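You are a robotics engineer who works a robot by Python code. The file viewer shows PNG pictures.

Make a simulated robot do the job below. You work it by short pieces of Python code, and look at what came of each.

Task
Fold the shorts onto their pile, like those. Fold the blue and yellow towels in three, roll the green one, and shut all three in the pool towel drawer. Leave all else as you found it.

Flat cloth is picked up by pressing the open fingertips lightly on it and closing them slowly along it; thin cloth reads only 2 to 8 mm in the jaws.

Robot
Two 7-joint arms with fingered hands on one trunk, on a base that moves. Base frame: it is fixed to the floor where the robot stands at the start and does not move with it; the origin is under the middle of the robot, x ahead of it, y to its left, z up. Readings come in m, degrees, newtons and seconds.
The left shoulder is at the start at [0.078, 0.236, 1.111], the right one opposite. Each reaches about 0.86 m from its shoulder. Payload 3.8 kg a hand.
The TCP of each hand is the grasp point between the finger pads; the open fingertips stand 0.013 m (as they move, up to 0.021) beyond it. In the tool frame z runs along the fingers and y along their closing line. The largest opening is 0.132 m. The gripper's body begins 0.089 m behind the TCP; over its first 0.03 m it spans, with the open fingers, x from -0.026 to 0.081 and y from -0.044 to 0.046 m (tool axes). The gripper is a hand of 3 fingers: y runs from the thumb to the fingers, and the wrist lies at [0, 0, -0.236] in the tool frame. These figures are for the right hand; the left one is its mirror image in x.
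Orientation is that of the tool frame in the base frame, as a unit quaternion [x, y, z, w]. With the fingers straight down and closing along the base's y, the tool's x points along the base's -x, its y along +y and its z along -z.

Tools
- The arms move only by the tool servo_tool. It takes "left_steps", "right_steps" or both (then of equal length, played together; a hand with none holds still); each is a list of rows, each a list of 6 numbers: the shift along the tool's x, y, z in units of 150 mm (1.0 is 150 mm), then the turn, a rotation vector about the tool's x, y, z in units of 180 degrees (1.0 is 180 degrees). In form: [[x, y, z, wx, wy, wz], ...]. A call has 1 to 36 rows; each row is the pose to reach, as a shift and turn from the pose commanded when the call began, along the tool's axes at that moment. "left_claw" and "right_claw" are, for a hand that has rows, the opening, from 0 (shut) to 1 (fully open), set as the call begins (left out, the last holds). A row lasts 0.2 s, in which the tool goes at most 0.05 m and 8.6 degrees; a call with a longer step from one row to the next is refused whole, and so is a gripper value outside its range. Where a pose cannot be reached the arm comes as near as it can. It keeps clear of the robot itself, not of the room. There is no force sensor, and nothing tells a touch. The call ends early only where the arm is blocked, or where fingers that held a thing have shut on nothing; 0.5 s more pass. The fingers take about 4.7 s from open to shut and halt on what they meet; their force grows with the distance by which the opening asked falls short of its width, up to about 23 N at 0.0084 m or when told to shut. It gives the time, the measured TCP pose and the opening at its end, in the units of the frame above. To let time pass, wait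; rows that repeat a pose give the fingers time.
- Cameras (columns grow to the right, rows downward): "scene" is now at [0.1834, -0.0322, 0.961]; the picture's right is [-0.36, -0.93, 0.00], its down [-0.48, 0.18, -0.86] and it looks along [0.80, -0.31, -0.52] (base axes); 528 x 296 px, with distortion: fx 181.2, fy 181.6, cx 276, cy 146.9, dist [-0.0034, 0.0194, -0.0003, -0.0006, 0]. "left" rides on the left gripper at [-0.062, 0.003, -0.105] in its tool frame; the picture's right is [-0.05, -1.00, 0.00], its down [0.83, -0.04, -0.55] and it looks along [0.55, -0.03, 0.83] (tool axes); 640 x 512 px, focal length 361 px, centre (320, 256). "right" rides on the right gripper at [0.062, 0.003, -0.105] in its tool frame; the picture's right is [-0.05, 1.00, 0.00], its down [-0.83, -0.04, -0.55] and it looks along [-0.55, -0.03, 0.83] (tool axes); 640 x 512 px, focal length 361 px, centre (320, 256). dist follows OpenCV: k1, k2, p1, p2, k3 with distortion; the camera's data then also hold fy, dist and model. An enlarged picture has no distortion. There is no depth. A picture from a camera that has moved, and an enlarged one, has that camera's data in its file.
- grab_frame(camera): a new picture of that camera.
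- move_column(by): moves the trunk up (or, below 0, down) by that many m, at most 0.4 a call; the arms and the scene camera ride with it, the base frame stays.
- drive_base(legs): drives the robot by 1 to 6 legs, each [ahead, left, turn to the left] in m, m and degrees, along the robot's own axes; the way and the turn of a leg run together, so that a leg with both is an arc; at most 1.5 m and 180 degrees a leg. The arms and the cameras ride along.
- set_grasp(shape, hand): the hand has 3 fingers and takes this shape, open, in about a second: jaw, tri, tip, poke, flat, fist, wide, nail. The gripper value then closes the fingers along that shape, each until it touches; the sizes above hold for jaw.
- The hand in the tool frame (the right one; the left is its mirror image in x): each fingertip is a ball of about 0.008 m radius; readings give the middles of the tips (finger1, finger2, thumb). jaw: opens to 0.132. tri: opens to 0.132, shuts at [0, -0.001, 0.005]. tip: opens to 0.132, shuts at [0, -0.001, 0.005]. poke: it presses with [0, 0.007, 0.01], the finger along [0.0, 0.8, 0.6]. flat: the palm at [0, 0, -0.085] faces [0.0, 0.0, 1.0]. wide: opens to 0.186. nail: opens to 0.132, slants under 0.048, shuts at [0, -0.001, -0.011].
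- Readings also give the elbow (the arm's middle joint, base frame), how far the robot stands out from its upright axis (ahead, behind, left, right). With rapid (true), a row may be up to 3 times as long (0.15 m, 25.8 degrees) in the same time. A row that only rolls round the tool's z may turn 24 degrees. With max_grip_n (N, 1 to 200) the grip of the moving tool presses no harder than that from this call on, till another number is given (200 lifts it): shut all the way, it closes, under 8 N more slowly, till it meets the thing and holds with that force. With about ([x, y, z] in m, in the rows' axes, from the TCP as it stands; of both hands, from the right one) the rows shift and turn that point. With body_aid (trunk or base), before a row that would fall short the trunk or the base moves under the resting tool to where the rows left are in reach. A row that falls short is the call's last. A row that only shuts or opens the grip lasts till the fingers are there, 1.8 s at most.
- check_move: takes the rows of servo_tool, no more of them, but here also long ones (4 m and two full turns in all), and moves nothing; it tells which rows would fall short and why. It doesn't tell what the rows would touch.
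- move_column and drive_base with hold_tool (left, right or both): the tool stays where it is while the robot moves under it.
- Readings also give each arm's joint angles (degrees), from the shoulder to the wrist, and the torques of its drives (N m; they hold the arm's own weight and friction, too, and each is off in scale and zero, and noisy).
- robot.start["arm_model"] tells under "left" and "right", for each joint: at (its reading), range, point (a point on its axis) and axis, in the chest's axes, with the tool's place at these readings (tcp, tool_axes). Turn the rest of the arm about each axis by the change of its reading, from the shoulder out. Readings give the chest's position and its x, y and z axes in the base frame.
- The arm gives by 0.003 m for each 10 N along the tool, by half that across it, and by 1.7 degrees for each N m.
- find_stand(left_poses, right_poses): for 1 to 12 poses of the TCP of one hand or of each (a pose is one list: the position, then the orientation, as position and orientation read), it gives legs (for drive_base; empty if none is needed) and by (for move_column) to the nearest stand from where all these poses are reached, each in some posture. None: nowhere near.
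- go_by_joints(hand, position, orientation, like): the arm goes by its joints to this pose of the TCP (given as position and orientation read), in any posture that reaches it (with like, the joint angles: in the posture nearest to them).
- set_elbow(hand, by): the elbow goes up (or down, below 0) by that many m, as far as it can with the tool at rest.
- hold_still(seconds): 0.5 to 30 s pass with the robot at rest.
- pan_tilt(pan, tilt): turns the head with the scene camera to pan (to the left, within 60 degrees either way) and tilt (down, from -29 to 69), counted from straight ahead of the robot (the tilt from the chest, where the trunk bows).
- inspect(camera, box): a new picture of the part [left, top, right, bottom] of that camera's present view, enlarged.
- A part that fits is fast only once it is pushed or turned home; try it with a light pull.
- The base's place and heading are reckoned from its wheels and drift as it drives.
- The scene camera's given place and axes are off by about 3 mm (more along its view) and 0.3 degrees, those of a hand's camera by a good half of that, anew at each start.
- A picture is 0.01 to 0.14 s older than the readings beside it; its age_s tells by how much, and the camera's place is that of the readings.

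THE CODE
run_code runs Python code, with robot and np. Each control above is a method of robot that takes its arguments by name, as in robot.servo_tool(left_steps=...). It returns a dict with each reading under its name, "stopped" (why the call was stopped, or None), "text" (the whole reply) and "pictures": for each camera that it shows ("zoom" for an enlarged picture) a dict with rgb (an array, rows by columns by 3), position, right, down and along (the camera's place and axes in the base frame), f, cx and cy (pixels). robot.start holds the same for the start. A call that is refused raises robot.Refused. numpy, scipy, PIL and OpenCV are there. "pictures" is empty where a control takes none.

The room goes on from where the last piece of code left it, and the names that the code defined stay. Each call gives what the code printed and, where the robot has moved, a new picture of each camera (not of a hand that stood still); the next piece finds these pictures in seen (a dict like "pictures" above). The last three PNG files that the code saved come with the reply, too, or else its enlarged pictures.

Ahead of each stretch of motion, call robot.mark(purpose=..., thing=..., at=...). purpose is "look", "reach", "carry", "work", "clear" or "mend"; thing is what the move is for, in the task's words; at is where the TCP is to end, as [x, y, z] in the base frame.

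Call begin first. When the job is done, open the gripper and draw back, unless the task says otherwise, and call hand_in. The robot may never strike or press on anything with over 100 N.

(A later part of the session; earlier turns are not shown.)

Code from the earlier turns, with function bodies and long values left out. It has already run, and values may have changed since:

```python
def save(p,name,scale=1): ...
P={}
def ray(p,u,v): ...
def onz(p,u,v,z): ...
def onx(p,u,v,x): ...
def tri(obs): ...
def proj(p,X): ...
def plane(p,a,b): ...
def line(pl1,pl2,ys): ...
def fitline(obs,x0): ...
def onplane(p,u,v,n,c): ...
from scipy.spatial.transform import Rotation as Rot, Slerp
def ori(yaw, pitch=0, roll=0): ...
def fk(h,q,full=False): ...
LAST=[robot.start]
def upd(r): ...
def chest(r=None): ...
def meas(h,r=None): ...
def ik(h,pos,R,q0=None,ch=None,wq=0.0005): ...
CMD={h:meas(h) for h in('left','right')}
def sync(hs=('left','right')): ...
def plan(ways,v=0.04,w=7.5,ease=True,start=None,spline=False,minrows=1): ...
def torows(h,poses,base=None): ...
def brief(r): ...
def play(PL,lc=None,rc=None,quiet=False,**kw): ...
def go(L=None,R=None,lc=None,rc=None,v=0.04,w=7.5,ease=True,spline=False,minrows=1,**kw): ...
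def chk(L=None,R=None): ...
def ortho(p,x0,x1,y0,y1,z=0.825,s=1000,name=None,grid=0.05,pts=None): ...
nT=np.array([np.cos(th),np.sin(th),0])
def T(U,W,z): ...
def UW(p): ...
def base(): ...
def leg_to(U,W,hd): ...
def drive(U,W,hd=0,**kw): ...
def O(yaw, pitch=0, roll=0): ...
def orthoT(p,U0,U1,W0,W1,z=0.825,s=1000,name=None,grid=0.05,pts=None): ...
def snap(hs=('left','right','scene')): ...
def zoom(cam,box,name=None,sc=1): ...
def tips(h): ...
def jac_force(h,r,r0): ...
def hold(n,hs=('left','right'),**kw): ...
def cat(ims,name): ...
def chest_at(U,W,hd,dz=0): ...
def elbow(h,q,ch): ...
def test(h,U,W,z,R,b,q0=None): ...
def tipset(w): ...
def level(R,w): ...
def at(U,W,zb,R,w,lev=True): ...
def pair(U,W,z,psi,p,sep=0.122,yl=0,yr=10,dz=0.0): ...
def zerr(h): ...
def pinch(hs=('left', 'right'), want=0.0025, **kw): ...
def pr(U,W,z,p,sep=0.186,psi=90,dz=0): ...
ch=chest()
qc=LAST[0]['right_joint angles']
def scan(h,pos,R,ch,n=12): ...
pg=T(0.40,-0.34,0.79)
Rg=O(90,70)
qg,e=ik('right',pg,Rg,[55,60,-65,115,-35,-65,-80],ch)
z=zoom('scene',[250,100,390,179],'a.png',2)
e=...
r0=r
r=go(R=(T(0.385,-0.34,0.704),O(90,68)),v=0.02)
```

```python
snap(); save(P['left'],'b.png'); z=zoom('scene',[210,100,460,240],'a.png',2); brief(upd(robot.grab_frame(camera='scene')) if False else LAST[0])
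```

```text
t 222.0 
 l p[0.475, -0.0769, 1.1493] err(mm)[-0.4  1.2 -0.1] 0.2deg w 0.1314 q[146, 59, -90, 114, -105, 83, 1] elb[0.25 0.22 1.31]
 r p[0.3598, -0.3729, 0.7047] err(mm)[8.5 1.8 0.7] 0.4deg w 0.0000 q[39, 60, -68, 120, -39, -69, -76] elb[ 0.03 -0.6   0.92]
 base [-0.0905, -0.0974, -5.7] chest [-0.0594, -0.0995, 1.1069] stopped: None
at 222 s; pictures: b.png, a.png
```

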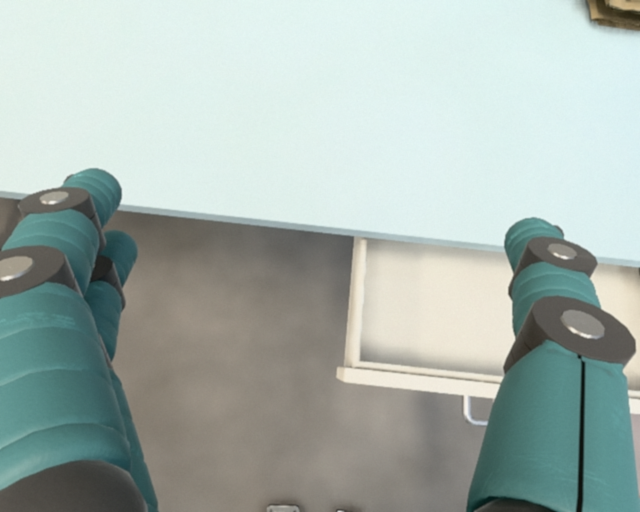

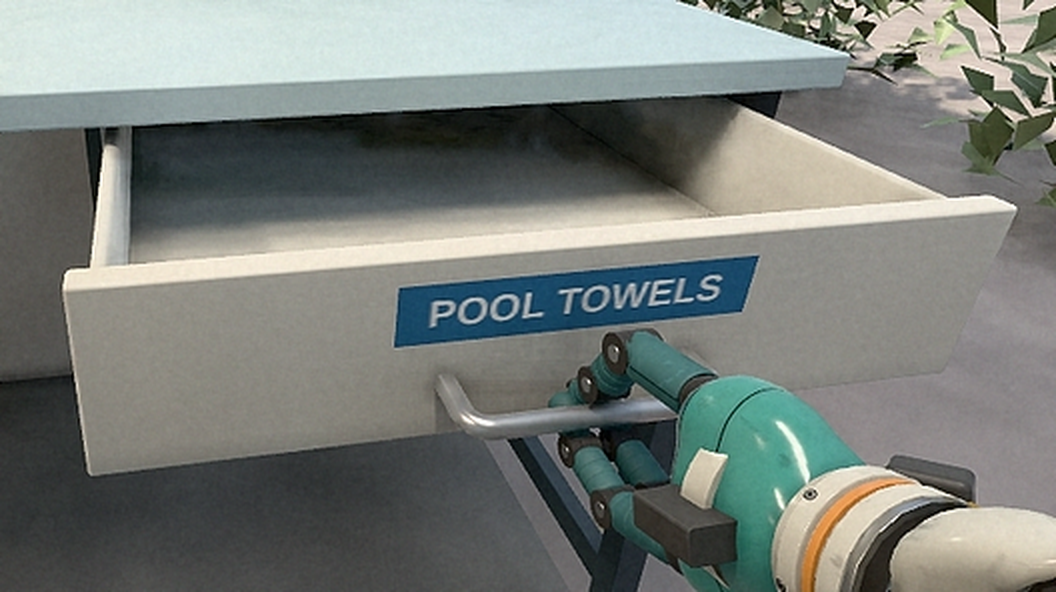

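```python
r=go(R=(T(0.372,-0.34,0.704),O(90,68)),v=0.005); e=UW(meas('right')[0]-CMD['right'][0]); print(e,jac_force('right',r,r0))
if e[0]<0.012:
    r=go(R=(T(0.29,-0.34,0.704),O(90,72)),v=0.012); e=UW(meas('right')[0]-CMD['right'][0]); print(e,jac_force('right',r,r0))
```

```text
t 223.0 
 l p[0.475, -0.0769, 1.1492] err(mm)[-0.4  1.2 -0.2] 0.2deg w 0.1314 q[146, 59, -90, 114, -105, 83, 1] elb[0.25 0.22 1.31]
 r p[0.3472, -0.3715, 0.7049] err(mm)[8.8 2.  0.9] 0.4deg w 0.0000 q[37, 60, -69, 122, -41, -70, -76] elb[ 0.02 -0.6   0.92]
 base [-0.0905, -0.0974, -5.7] chest [-0.0594, -0.0994, 1.1069] stopped: None
[0.0086 0.0028 0.0009] [31.9  8.7 -8.9]
t 225.1 
 l p[0.4751, -0.0767, 1.1492] err(mm)[-0.3  1.4 -0.2] 0.2deg w 0.1314 q[146, 59, -90, 114, -105, 82, 1] elb[0.25 0.22 1.31]
 r p[0.2659, -0.3631, 0.7053] err(mm)[9.2 2.7 1.3] 0.3deg w 0.0000 q[27, 60, -74, 126, -58, -77, -72] elb[-0.03 -0.6   0.91]
 base [-0.0905, -0.0974, -5.7] chest [-0.0593, -0.0993, 1.107] stopped: None
[0.0089 0.0035 0.0013] [ 38.5  11.4 -11.5]
at 225 s; pictures: scene, right
```

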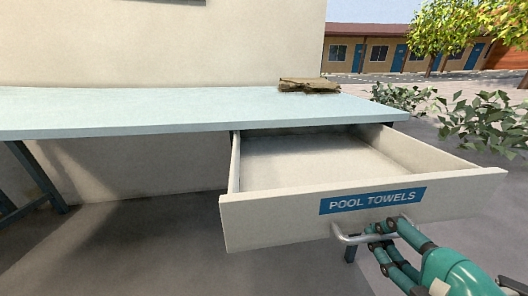

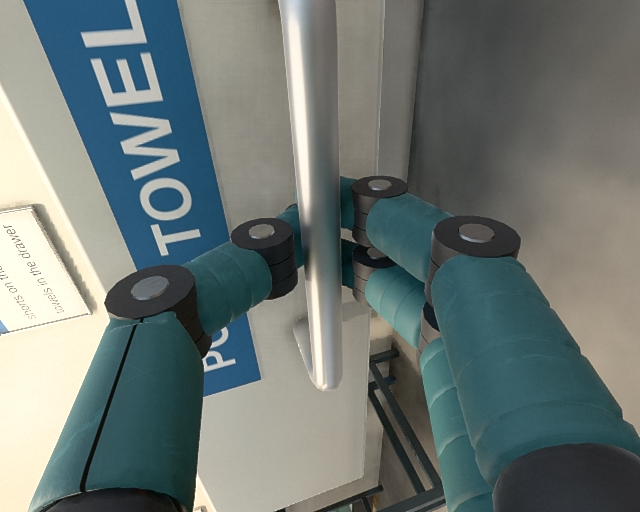

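```python
z=zoom('scene',[225,105,415,212]); im=(255*(z['rgb']/255.)**0.55).astype('u1'); save(im,'a.png',2); snap(); save(P['left'],'b.png')
for v in (125,140,150): print(UW(onz(P['scene'],300,v,0.685)))
```

```text
[ 0.9497 -0.3983  0.685 ]
[ 0.7623 -0.3403  0.685 ]
[ 0.6729 -0.3127  0.685 ]
at 225 s; pictures: a.png, b.png
```

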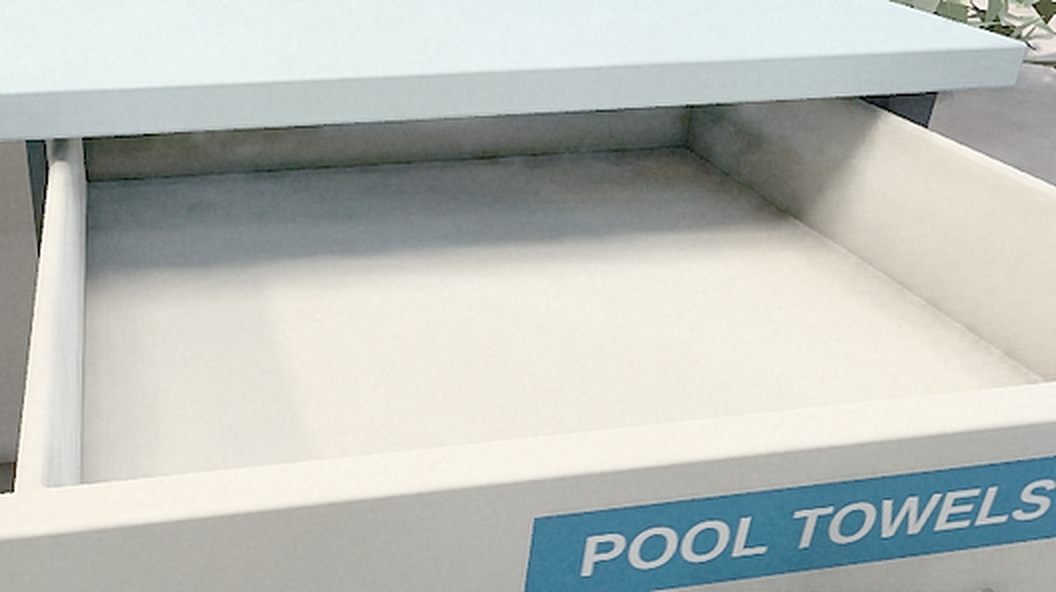

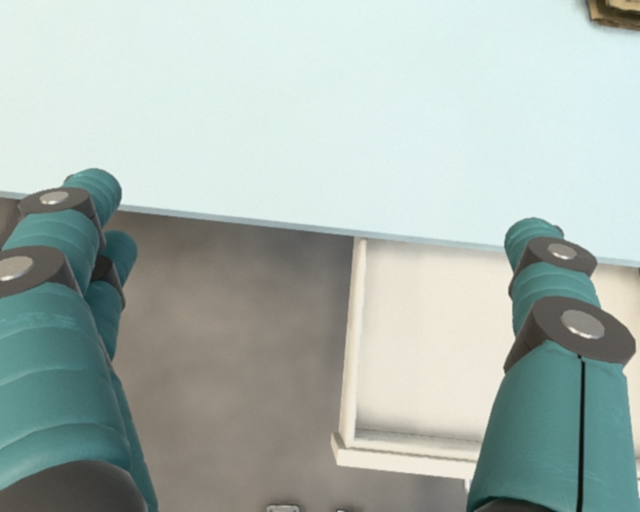

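```python
print(UW(onz(z,686/2,147/2,0.685)),UW(onz(z,88/2,181/2,0.685)))
U=0.29
for step in (0.03,0.012,0.012,0.012):
    U-=step
    r=go(R=(T(U,-0.34,0.704),O(90,73)),v=0.008,ease=False,quiet=True); e=UW(meas('right')[0]-CMD['right'][0]); print(round(U,3),e)
    if e[0]>0.0115: break
```

```text
[ 0.8184 -0.5876  0.685 ] [ 0.8304 -0.1014  0.685 ]
0.26 [0.008  0.0038 0.0014]
0.248 [0.009  0.004  0.0013]
0.236 [0.0087 0.0038 0.0014]
0.224 [0.0091 0.0039 0.0012]
at 228 s; pictures: scene, right
```

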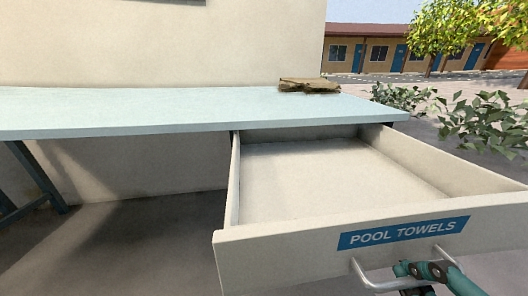

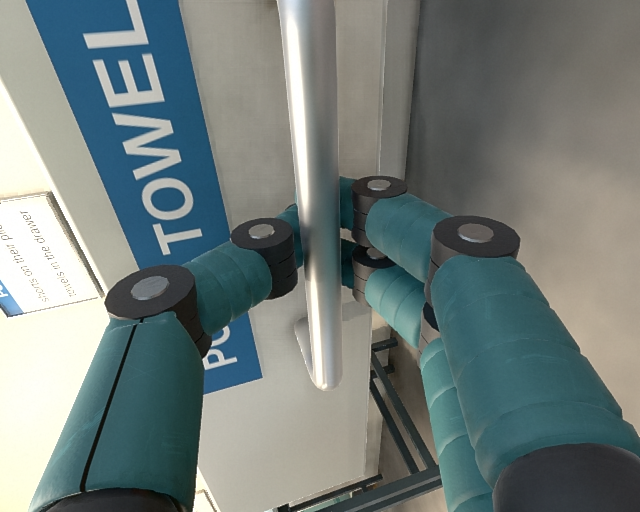

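```python
robot.mark(purpose='clear',thing='pool towel drawer handle',at=list(T(0.17,-0.34,0.73)))
r=go(R=(T(0.232,-0.338,0.705),O(90,73)),rc=0.45,minrows=9,ease=False,quiet=True); print(r['right_grip_width'])
r=go(R=(T(0.172,-0.345,0.722),O(90,73)),v=0.025)
robot.mark(purpose='reach',thing='towels',at=list(T(0.6,0.6,1.2)))
r=drive(-0.08,0.80,0)
upd(robot.pan_tilt(pan=0,tilt=10))
```

```text
0.0592
t 233.0 
 l p[0.4741, -0.0772, 1.1501] err(mm)[-1.3  0.9  0.7] 0.1deg w 0.1314 q[147, 59, -90, 114, -105, 83, 1] elb[0.25 0.22 1.31]
 r p[0.1391, -0.3611, 0.7225] err(mm)[ 0.3 -1.4  0.5] 0.5deg w 0.0592 q[13, 63, -83, 132, -78, -86, -70] elb[-0.1  -0.61  0.92]
 base [-0.0905, -0.0974, -5.7] chest [-0.0606, -0.0996, 1.1065] stopped: None
leg [-0.001  0.905  0.3  ] took 8.4 now UW [-0.0759  0.8176] hd -0.7 None chest [0.0344, 0.816, 1.1063]
at 243 s; pictures: scene, right, left
```

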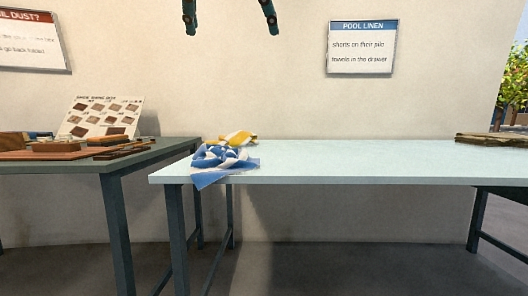

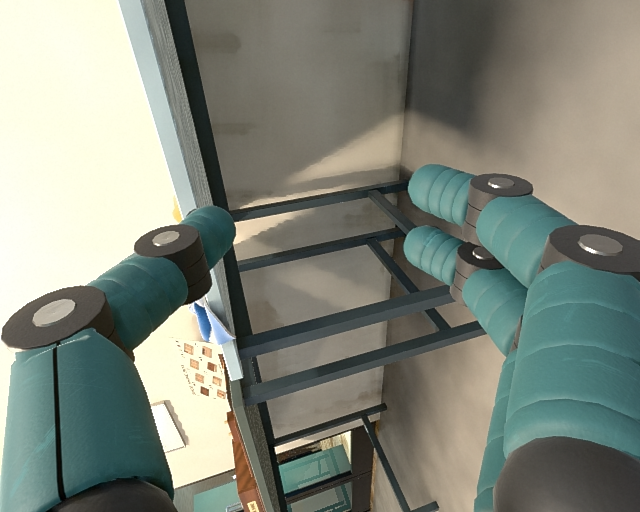

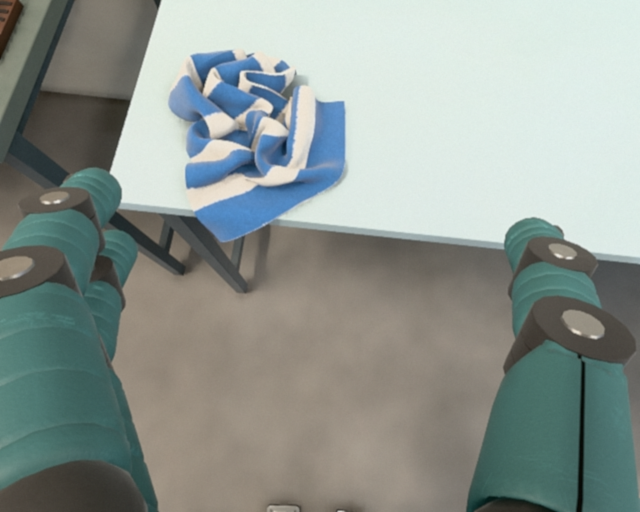

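```python
pg=T(0.48,0.55,1.2); Rg=O(180,55)
r=upd(robot.go_by_joints(hand='right',position=list(pg),orientation=list(Rg.as_quat()),like=[115,90,-55,120,-116,75,-25])); sync(['right']); brief(r)
z=zoom('left',[140,30,380,250],'a.png',1.6); z=zoom('scene',[170,120,290,195],'b.png',2)
```

```text
t 247.4 
 l p[0.5688, 0.8354, 1.15] err(mm)[-0.1 -0.4  0. ] 0.1deg w 0.1314 q[146, 59, -90, 114, -105, 83, 1] elb[0.35 1.14 1.31]
 r p[0.5289, 0.5017, 1.2007] err(mm)[0. 0. 0.] 0.0deg w 0.0592 q[114, 90, -50, 120, -106, 83, -31] elb[0.18 0.3  1.22]
 base [0.0014, 0.8211, -6.1] chest [0.0342, 0.8157, 1.1067] stopped: None
at 247 s; pictures: scene, right, a.png, b.png
```

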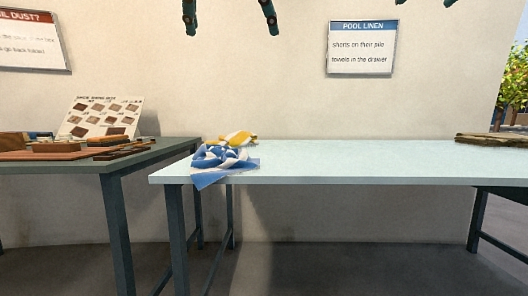

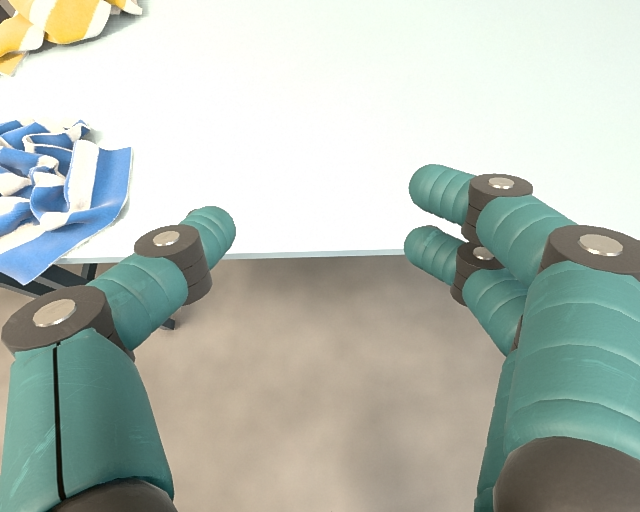

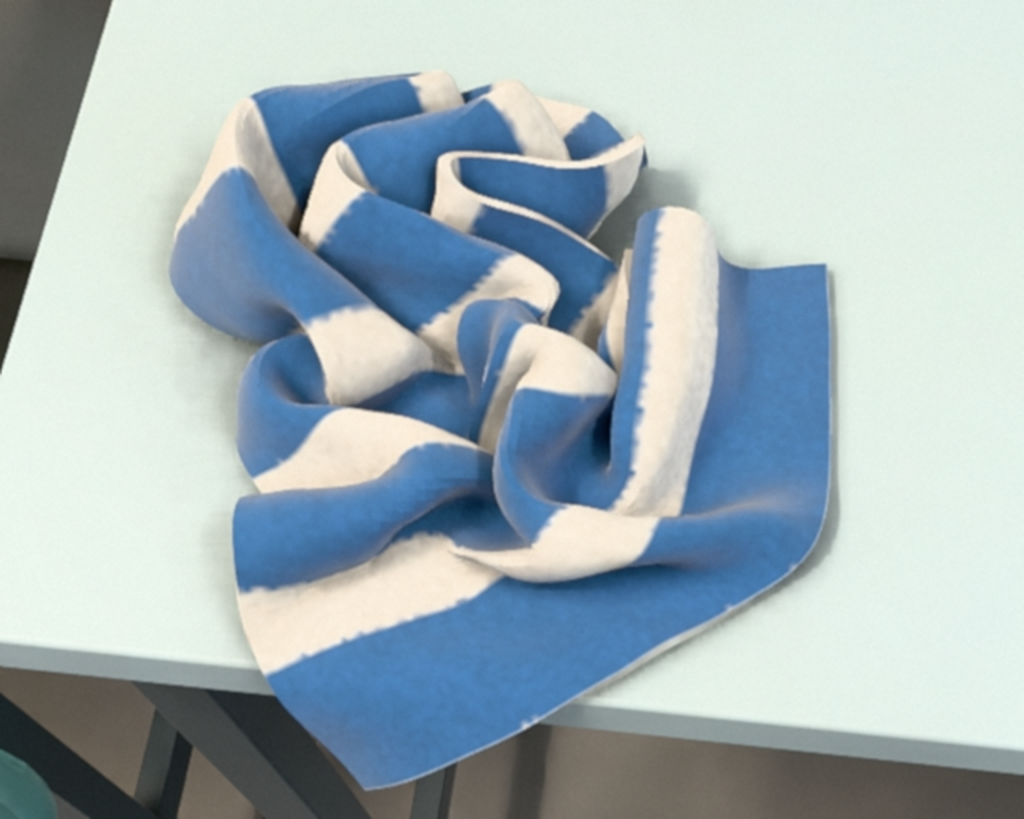

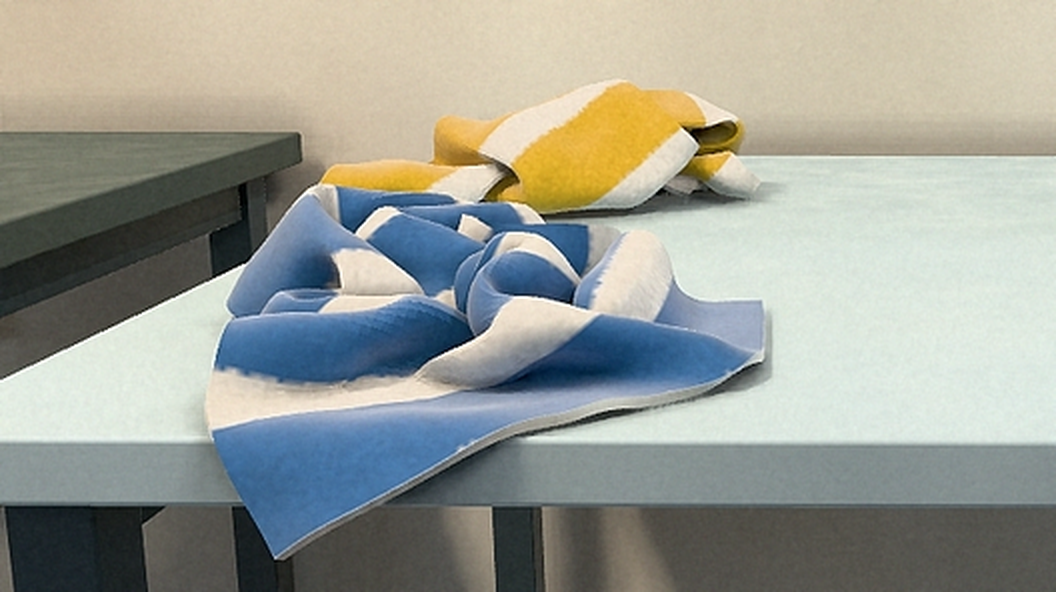

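```python
robot.mark(purpose='look',thing='green towel',at=list(CMD['left'][0]))
upd(robot.pan_tilt(pan=60,tilt=15)); snap(['scene']); P['sl']=P['scene']; save(P['scene'],'a.png',2)
z=zoom('scene',[0,40,300,208],'b.png',2)
```

```text
at 249 s; pictures: scene, a.png, b.png
```

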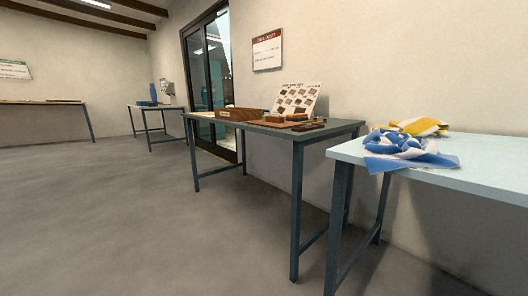

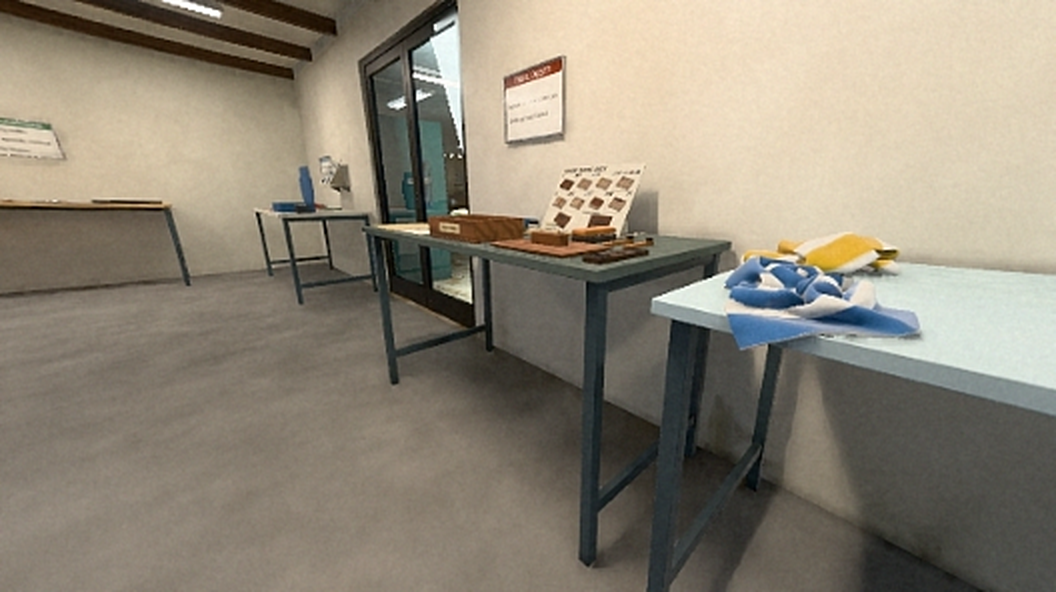

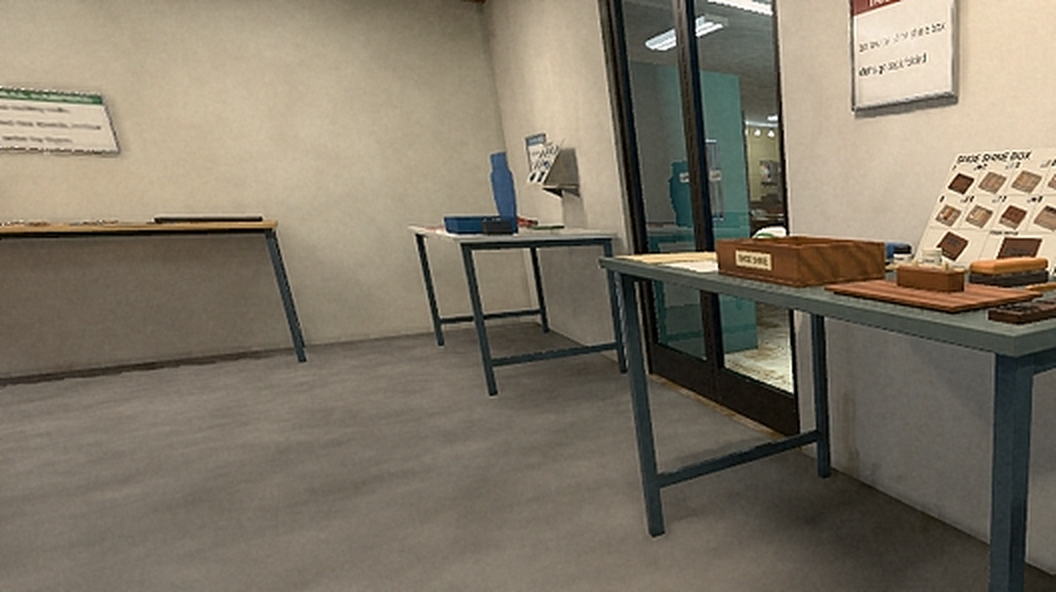

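```python
z=zoom('scene',[180,85,270,135],'a.png',2); z=zoom('scene',[170,75,370,165],'b.png',2)
```

```text
at 249 s; pictures: a.png, b.png
```

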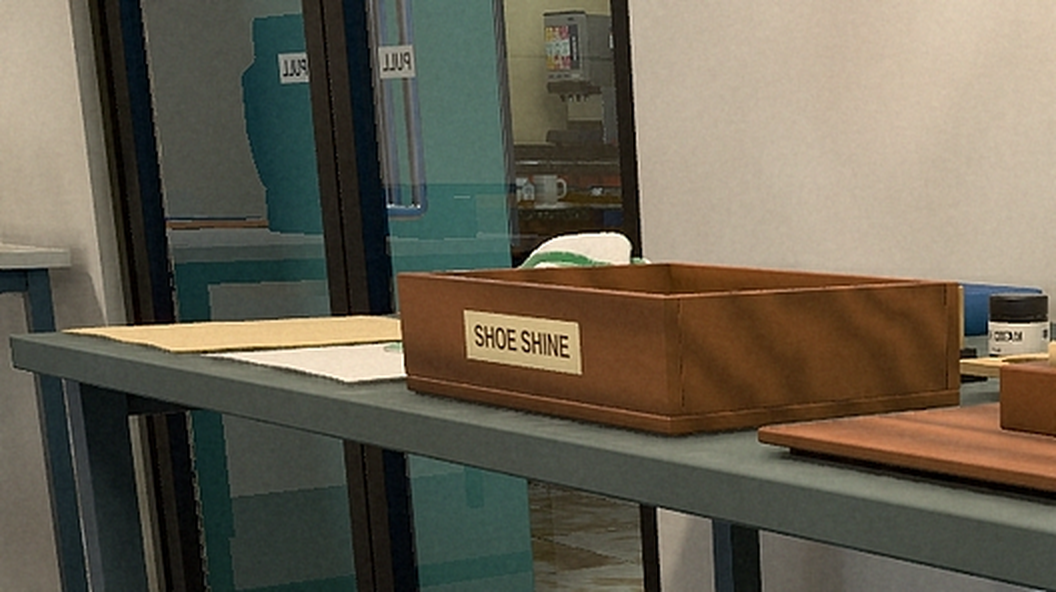

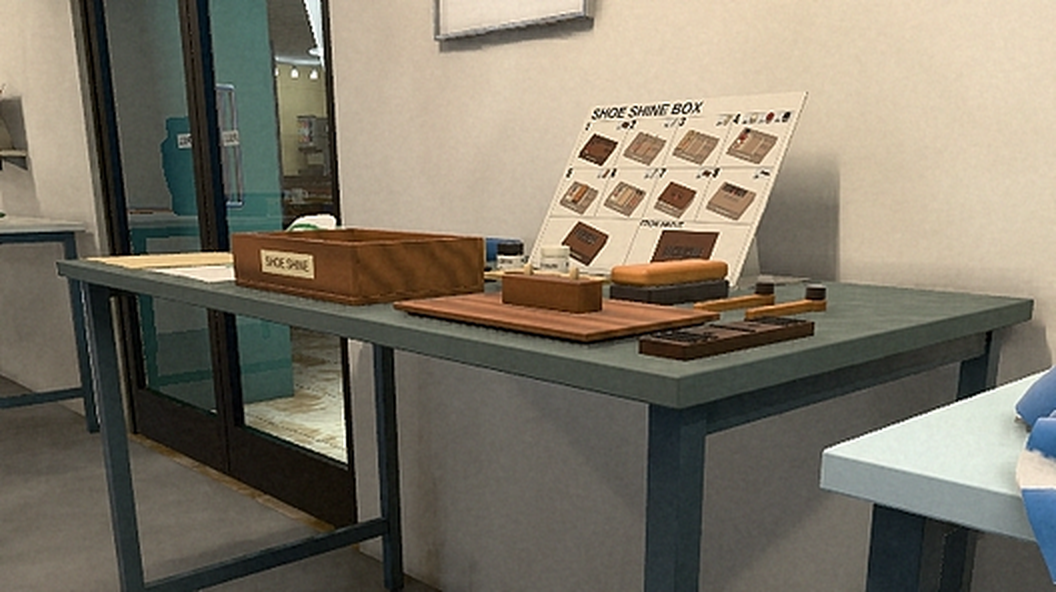

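```python
upd(robot.pan_tilt(pan=10,tilt=15)); snap()
a=orthoT(P['left'],0.5,1.1,0.7,1.35,z=0.82,s=1000); b=orthoT(P['right'],0.5,1.1,0.7,1.35,z=0.82,s=1000); cat([a,b],'a.png')
zs=zoom('scene',[200,95,330,175],'b.png',2)
print(UW(tri([(P['left'],345,102),(P['right'],131,148)])[0]),UW(tri([(P['left'],222,242),(P['right'],27,285)])[0]))
orthoT(P['right'],0.5,1.4,0.0,1.3,z=0.82,s=800,name='c.png')
```

```text
[0.8143 0.8666 0.8337] [0.5975 1.0161 0.795 ]
at 250 s; pictures: scene, a.png, b.png, c.png
```

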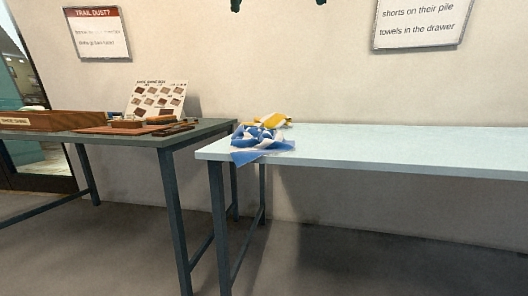

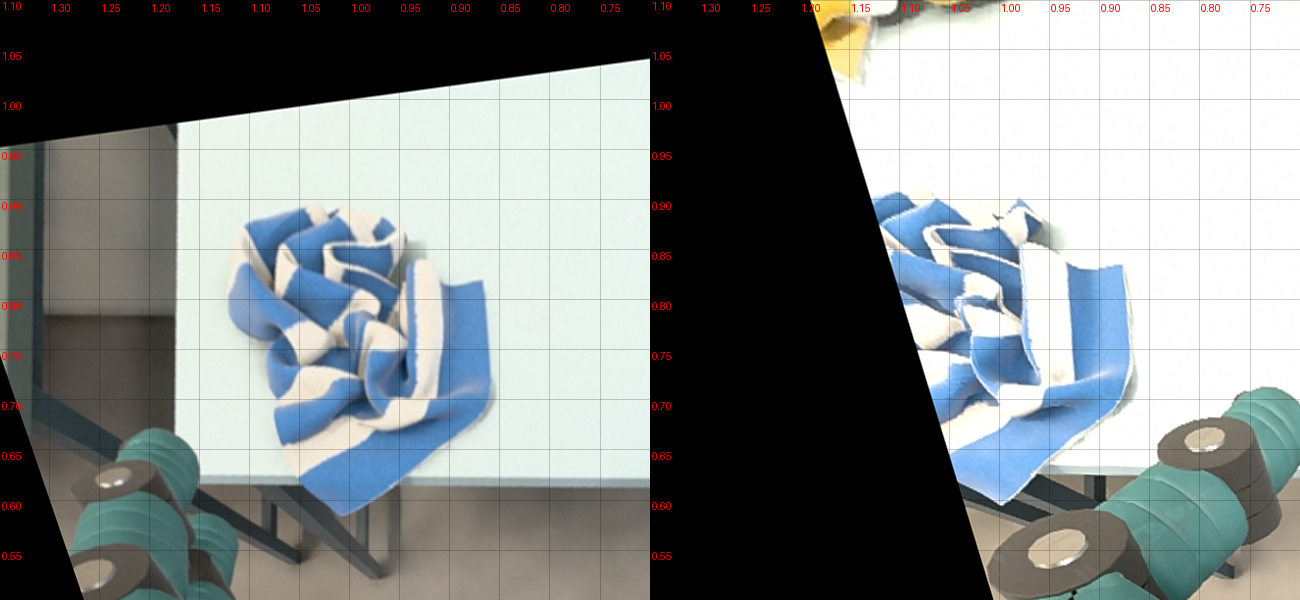

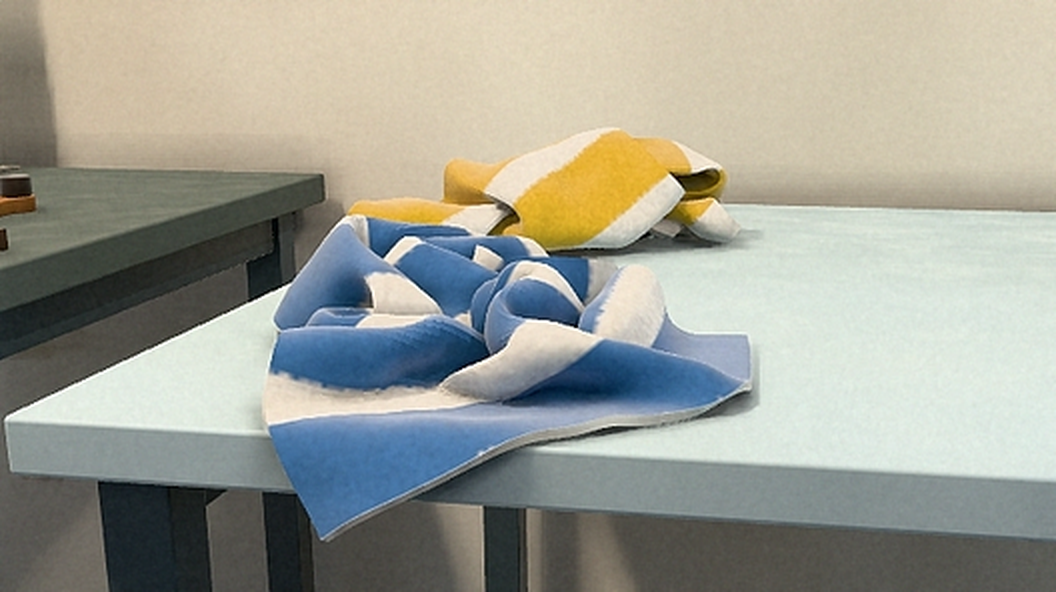

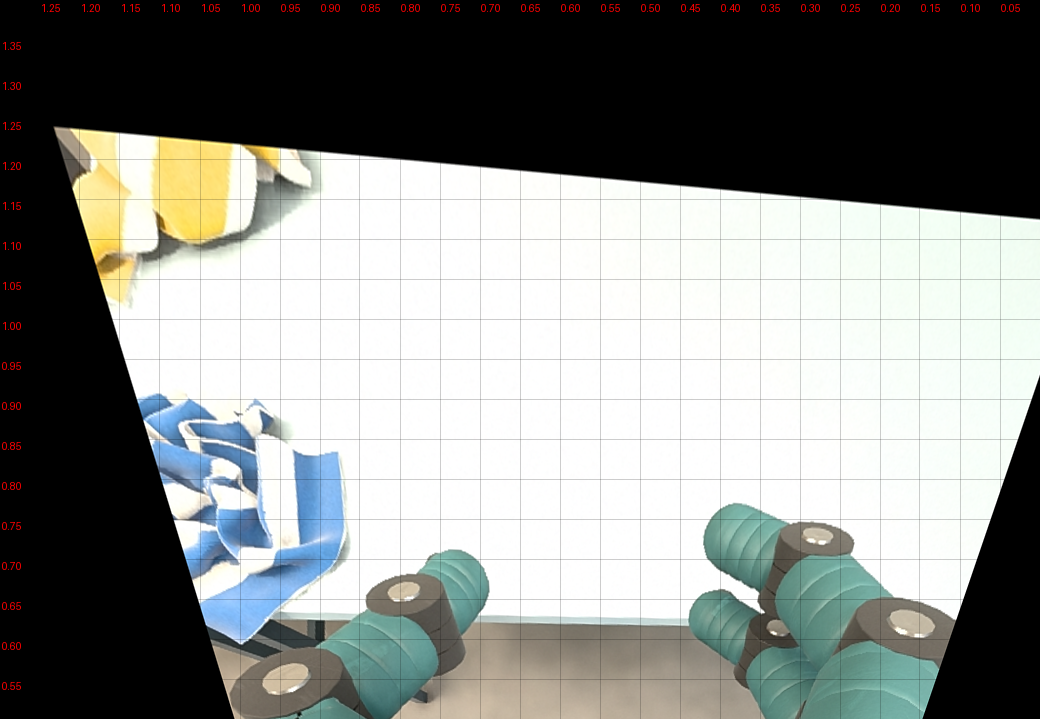

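```python
for b in [(0.15,0.76,25),(0.12,0.76,30),(0.15,0.85,20)]:
    for p in (45,60):
        test('left',0.607,1.012,0.815,O(90,p),b,[100,70,-60,110,-120,70,60])
    test('right',0.80,0.885,0.836,O(180),b,[100,50,-60,90,-100,80,0])
b=(0.18,0.45,0)
for p,roll in ((50,0),(55,25),(65,25)):
    test('left',0.607,0.585,0.815,O(90,p,-roll),b,[100,70,-60,110,-120,70,60])
```

```text
left (0.607, 1.012, 0.815) (0.15, 0.76, 25) [  81.   52.  -72.  124. -154.   70.   73.] 0.0 [0.29 1.27 1.01]
left (0.607, 1.012, 0.815) (0.15, 0.76, 25) [  38.   28.  -26.  124. -162.   65.   22.] 0.0293 [0.16 1.16 0.82]
right (0.8, 0.885, 0.836) (0.15, 0.76, 25) [100.  41. -66.  58. -97.  90. -27.] 0.0 [0.64 0.64 1.08]
left (0.607, 1.012, 0.815) (0.12, 0.76, 30) [  86.   43.  -73.  113. -151.   65.   68.] 0.0 [0.26 1.25 1.01]
left (0.607, 1.012, 0.815) (0.12, 0.76, 30) [  62.   38.  -50.  115. -162.   61.   47.] 0.0244 [0.19 1.22 0.9 ]
right (0.8, 0.885, 0.836) (0.12, 0.76, 30) [ 98.  47. -65.  56. -97.  89. -30.] 0.0 [0.62 0.65 1.08]
left (0.607, 1.012, 0.815) (0.15, 0.85, 20) [  84.   42.  -75.  126. -158.   84.   83.] 0.0 [0.37 1.3  0.99]
left (0.607, 1.012, 0.815) (0.15, 0.85, 20) [ 142.    7. -145.  126. -162.   74.  170.] 0.007 [0.45 1.06 1.22]
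right (0.8, 0.885, 0.836) (0.15, 0.85, 20) [ 97.  48. -66.  68. -96.  89. -30.] 0.0 [0.63 0.64 1.08]
left (0.607, 0.585, 0.815) (0.18, 0.45, 0) [ 137.   24. -145.  142. -155.   82.  170.] 0.0079 [0.56 0.64 1.23]
left (0.607, 0.585, 0.815) (0.18, 0.45, 0) [   9.    4.   -1.  142. -155.   72.   -3.] 0.0043 [0.18 0.71 0.78]
left (0.607, 0.585, 0.815) (0.18, 0.45, 0) [   4.   20.  -11.  141. -162.   48.   10.] 0.0 [0.16 0.8  0.8 ]
at 250 s; pictures: none, as the robot has not moved
```

```python
robot.mark(purpose='reach',thing='blue towel, two corners',at=list(T(0.607,1.012,0.815)))
r=drive(0.125,0.77,28)
upd(robot.pan_tilt(pan=-12,tilt=22))
Lw=[(T(0.58,1.03,1.0),O(55,45)),(T(0.555,1.012,0.85),O(90,45))]
Rw=[(T(0.72,0.82,1.05),O(180,20)),(T(0.795,0.885,0.90),O(180,0))]
r=chk(L=Lw,R=Rw)
if 'every row' in r['text']:
    r=go(L=Lw,R=Rw,lc=0.45,rc=0.32,spline=True)
    snap(); z=zoom('scene',[150,90,400,230],'a.png',2)
```

```text
leg [ 0.186 -0.095 28.7  ] took 2.1 now UW [0.1268 0.7676] hd 27.2 None chest [0.2293, 0.7663, 1.1071]
every row is in reach
left fingertips at the last pose, as now bent (base frame): [[0.6, 0.972, 0.794], [0.597, 0.948, 0.794], [0.703, 0.95, 0.901]]
right fingertips at the last pose, as now bent (base frame): [[0.882, 0.769, 0.896], [0.859, 0.771, 0.896], [0.878, 0.845, 0.897]]
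t 256.9 
 l p[0.6472, 0.9557, 0.851] err(mm)[-0.6  0.4  1. ] 0.3deg w 0.0592 q[99, 54, -88, 131, -151, 69, 88] elb[0.4  1.25 1.09]
 r p[0.8737, 0.8069, 0.9002] err(mm)[-1.1  0.6  0.2] 0.2deg w 0.0423 q[104, 47, -66, 59, -93, 94, -29] elb[0.68 0.58 1.12]
 base [0.1988, 0.7522, 21.8] chest [0.2285, 0.7665, 1.1074] stopped: None
at 257 s; pictures: scene, right, left, a.png
```

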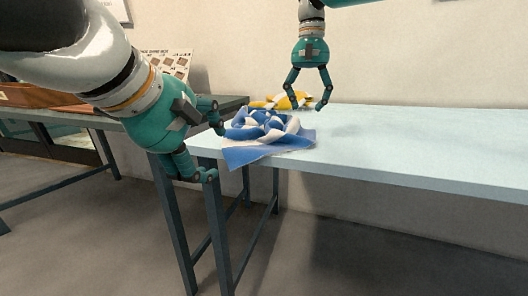

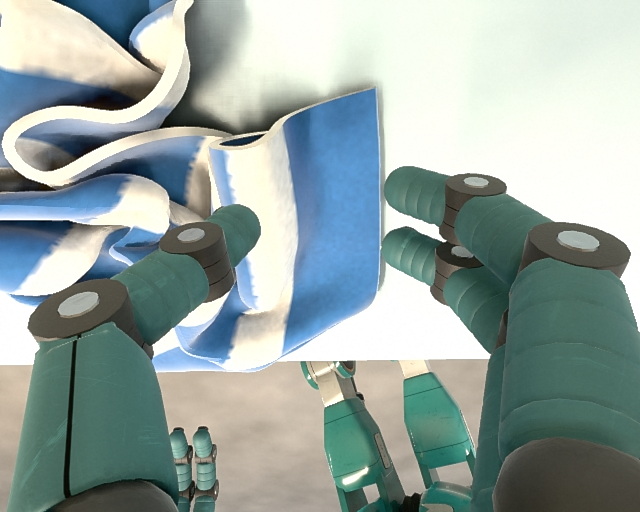

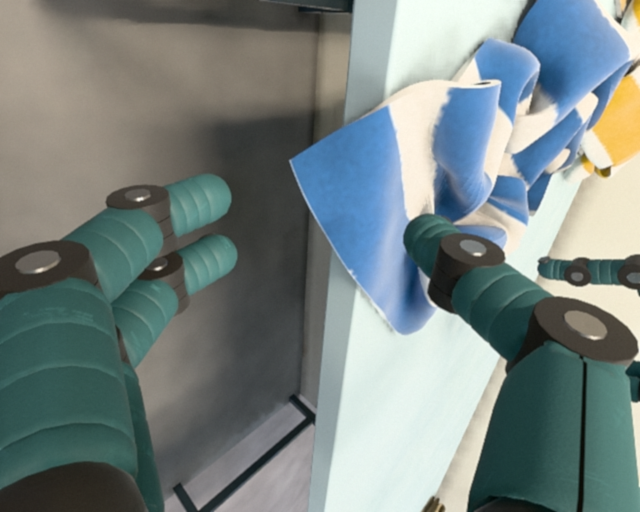

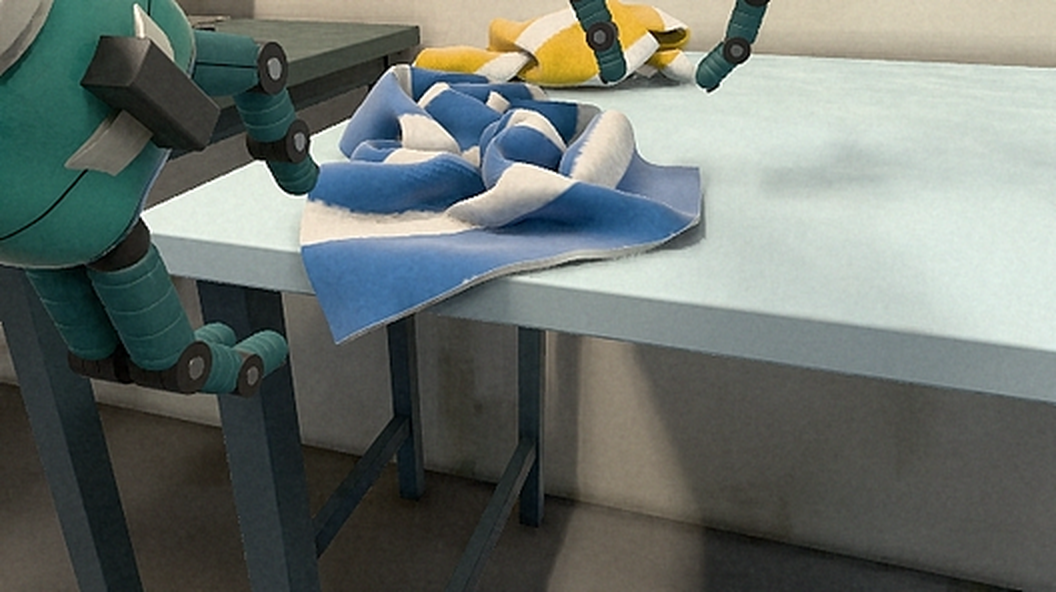

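```python
X,e=tri([(P['left'],290,161),(z,337/2,342/2)]); print('A',UW(X),e)
X,e=tri([(P['right'],375,87),(z,698/2,167/2)]); print('B',UW(X),e)
print('B',UW(onz(P['right'],375,87,0.826)),UW(onz(P['right'],379,200,0.826)),UW(onz(P['right'],285,115,0.826)))
print('edge',UW(onz(P['left'],396,0,0.82)),UW(onz(P['left'],328,500,0.82)),UW(onz(z,200,268/2,0.82)),UW(onz(P['right'],400,359,0.82)))
X,e=tri([(P['left'],388,105),(z,302/2,246/2)]); print('stripe end',UW(X),e)
orthoT(P['right'],0.7,0.9,0.8,1.0,z=0.826,s=3500,pts=list(tips('right')),name='a.png',grid=0.02)
```

```text
A [0.5924 1.0129 0.7942] [0.000640848463868785, 0.0006408484638689441]
B [0.8267 0.8591 0.8262] [0.0013529870471536967, 0.0013529870471537036]
B [0.8268 0.8577 0.826 ] [0.7705 0.8535 0.826 ] [0.8167 0.8998 0.826 ]
edge [0.6255 1.0799 0.82  ] [0.6246 0.6417 0.82  ] [0.6288 0.9944 0.82  ] [0.6342 0.831  0.82  ]
stripe end [0.6178 1.0422 0.83  ] [0.0011644582037003747, 0.0011644582037002923]
at 257 s; pictures: a.png
```

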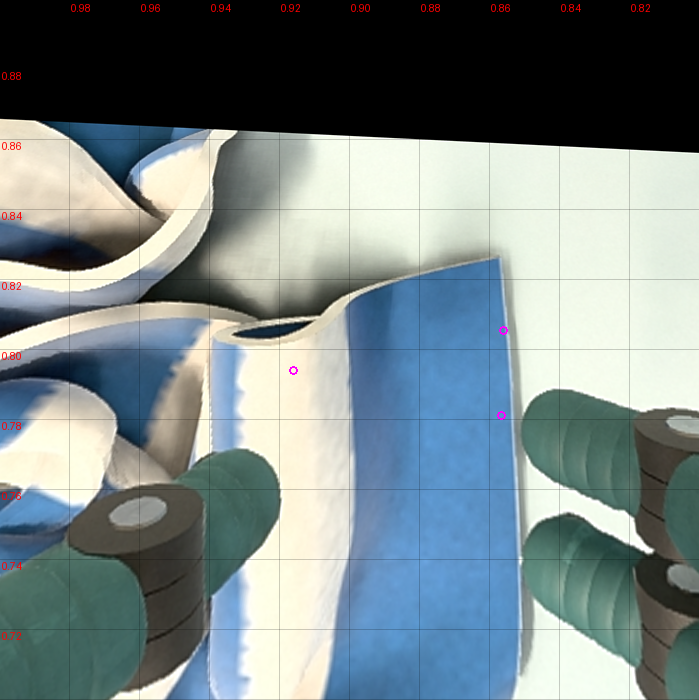

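```python
def by_finger(U,W,z,R,w):
    t=tipset(w); return T(U,W,z)-R.apply(t[:2].mean(0)),R
RA=O(90,45)
Lw=[by_finger(0.555,1.012,0.775,RA,0.09),by_finger(0.58,1.012,0.772,RA,0.09),by_finger(0.603,1.012,0.774,RA,0.09)]
RB=level(O(180),0.032)*Rot.from_euler('x',2.5,degrees=True)
print(RB.apply(tipset(0.032))[:,2])
Rw=[at(0.802,0.87,0.865,RB,.032,False),at(0.803,0.869,0.835,RB,.032,False),at(0.803,0.869,0.8195,RB,.032,False)]
r=chk(L=Lw,R=Rw)
if 'every row' in r['text']:
    r=go(L=Lw,R=Rw,lc=0.09/.132,rc=0.032/.132,v=0.012,spline=True); print(tips('left'),tips('right'))
    z=zoom('scene',[190,110,340,194],'a.png',2)
```

```text
[-0.0057 -0.0057 -0.0035]
every row is in reach
left fingertips at the last pose, as now bent (base frame): [[0.706, 0.962, 0.785], [0.705, 0.938, 0.786], [0.759, 0.944, 0.84]]
right fingertips at the last pose, as now bent (base frame): [[0.89, 0.76, 0.828], [0.866, 0.762, 0.828], [0.883, 0.82, 0.83]]
t 259.3 
 l p[0.7288, 0.9471, 0.8155] err(mm)[-0.4 -0.5  0.3] 0.4deg w 0.0873 q[99, 45, -88, 111, -150, 59, 82] elb[0.43 1.21 1.07]
 r p[0.8804, 0.7912, 0.8367] err(mm)[-0.8  1.6  3.5] 0.3deg w 0.0322 q[98, 48, -67, 59, -94, 87, -31] elb[0.68 0.56 1.08]
 base [0.1988, 0.7522, 21.8] chest [0.2283, 0.7664, 1.107] stopped: None
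[[0.6032 1.0237 0.7739]
 [0.6027 0.9998 0.7747]
 [0.6772 1.0114 0.8511]] [[0.8139 0.847  0.8319]
 [0.791  0.8469 0.8311]
 [0.8019 0.8943 0.8338]]
at 259 s; pictures: scene, right, left, a.png
```

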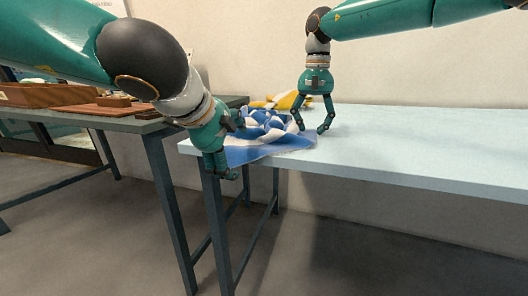

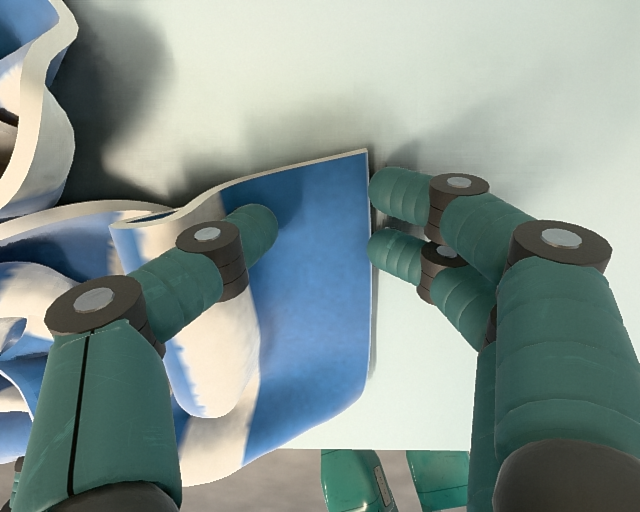

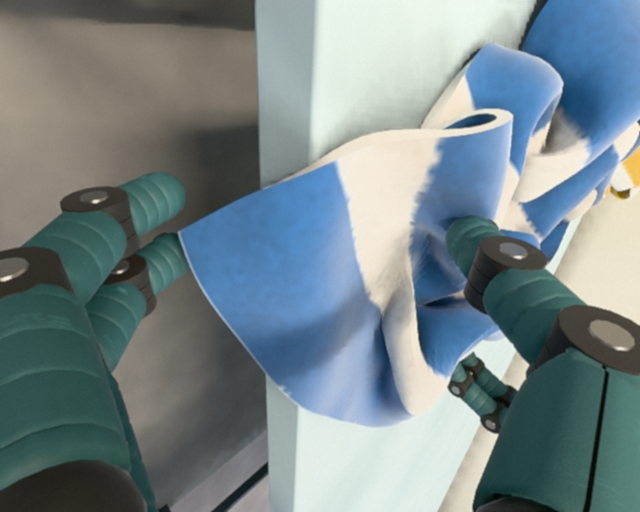

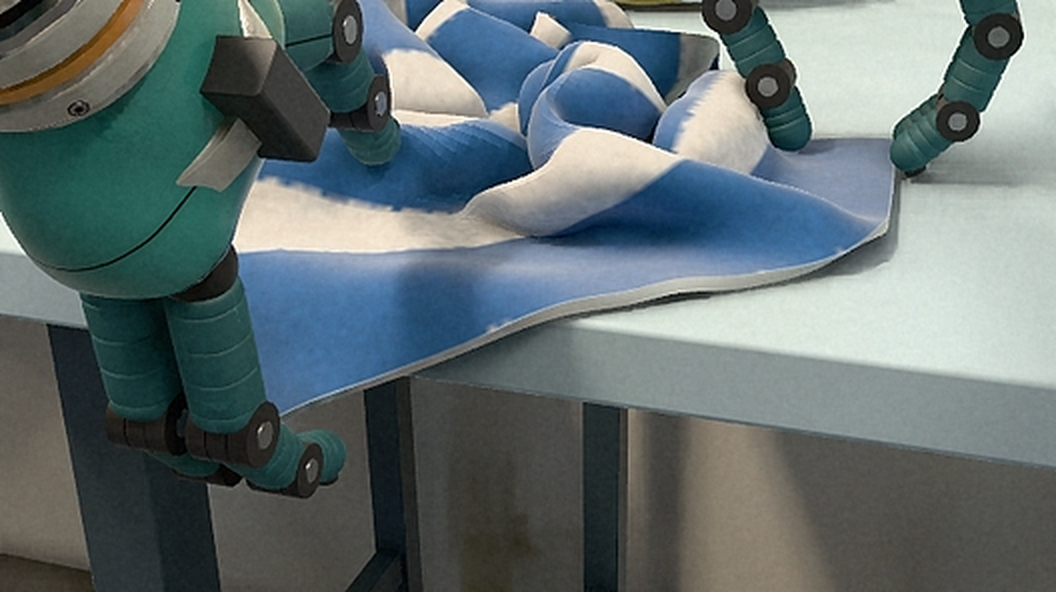

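```python
rows=[]
for i in range(1,19):
    t=i*0.2; w=max(0.004,0.087-0.028*t); zf=np.interp(t,[0,1.4,3.0],[0.774,0.806,0.815])
    rows.append(by_finger(0.603,1.012,zf,RA,w))
robot.mark(purpose='work',thing='blue towel, pinch two corners',at=list(rows[-1][0]))
r=play({'left':rows,'right':[(CMD['right'][0]+[0,0,0.001],CMD['right'][1])]*18},lc=0,rc=0)
z=zoom('scene',[190,110,340,194],'a.png',2)
```

```text
t 263.4 
 l p[0.6983, 0.9505, 0.8266] err(mm)[-0.6  0.1  0.9] 0.4deg w 0.0000 q[99, 49, -88, 118, -151, 63, 84] elb[0.42 1.23 1.08]
 r p[0.8808, 0.7917, 0.8373] err(mm)[-0.4  2.1  3.1] 0.3deg w 0.0000 q[98, 48, -67, 59, -94, 88, -31] elb[0.68 0.56 1.08]
 base [0.1988, 0.7522, 21.8] chest [0.2284, 0.7665, 1.1069] stopped: None
at 263 s; pictures: scene, right, left, a.png
```

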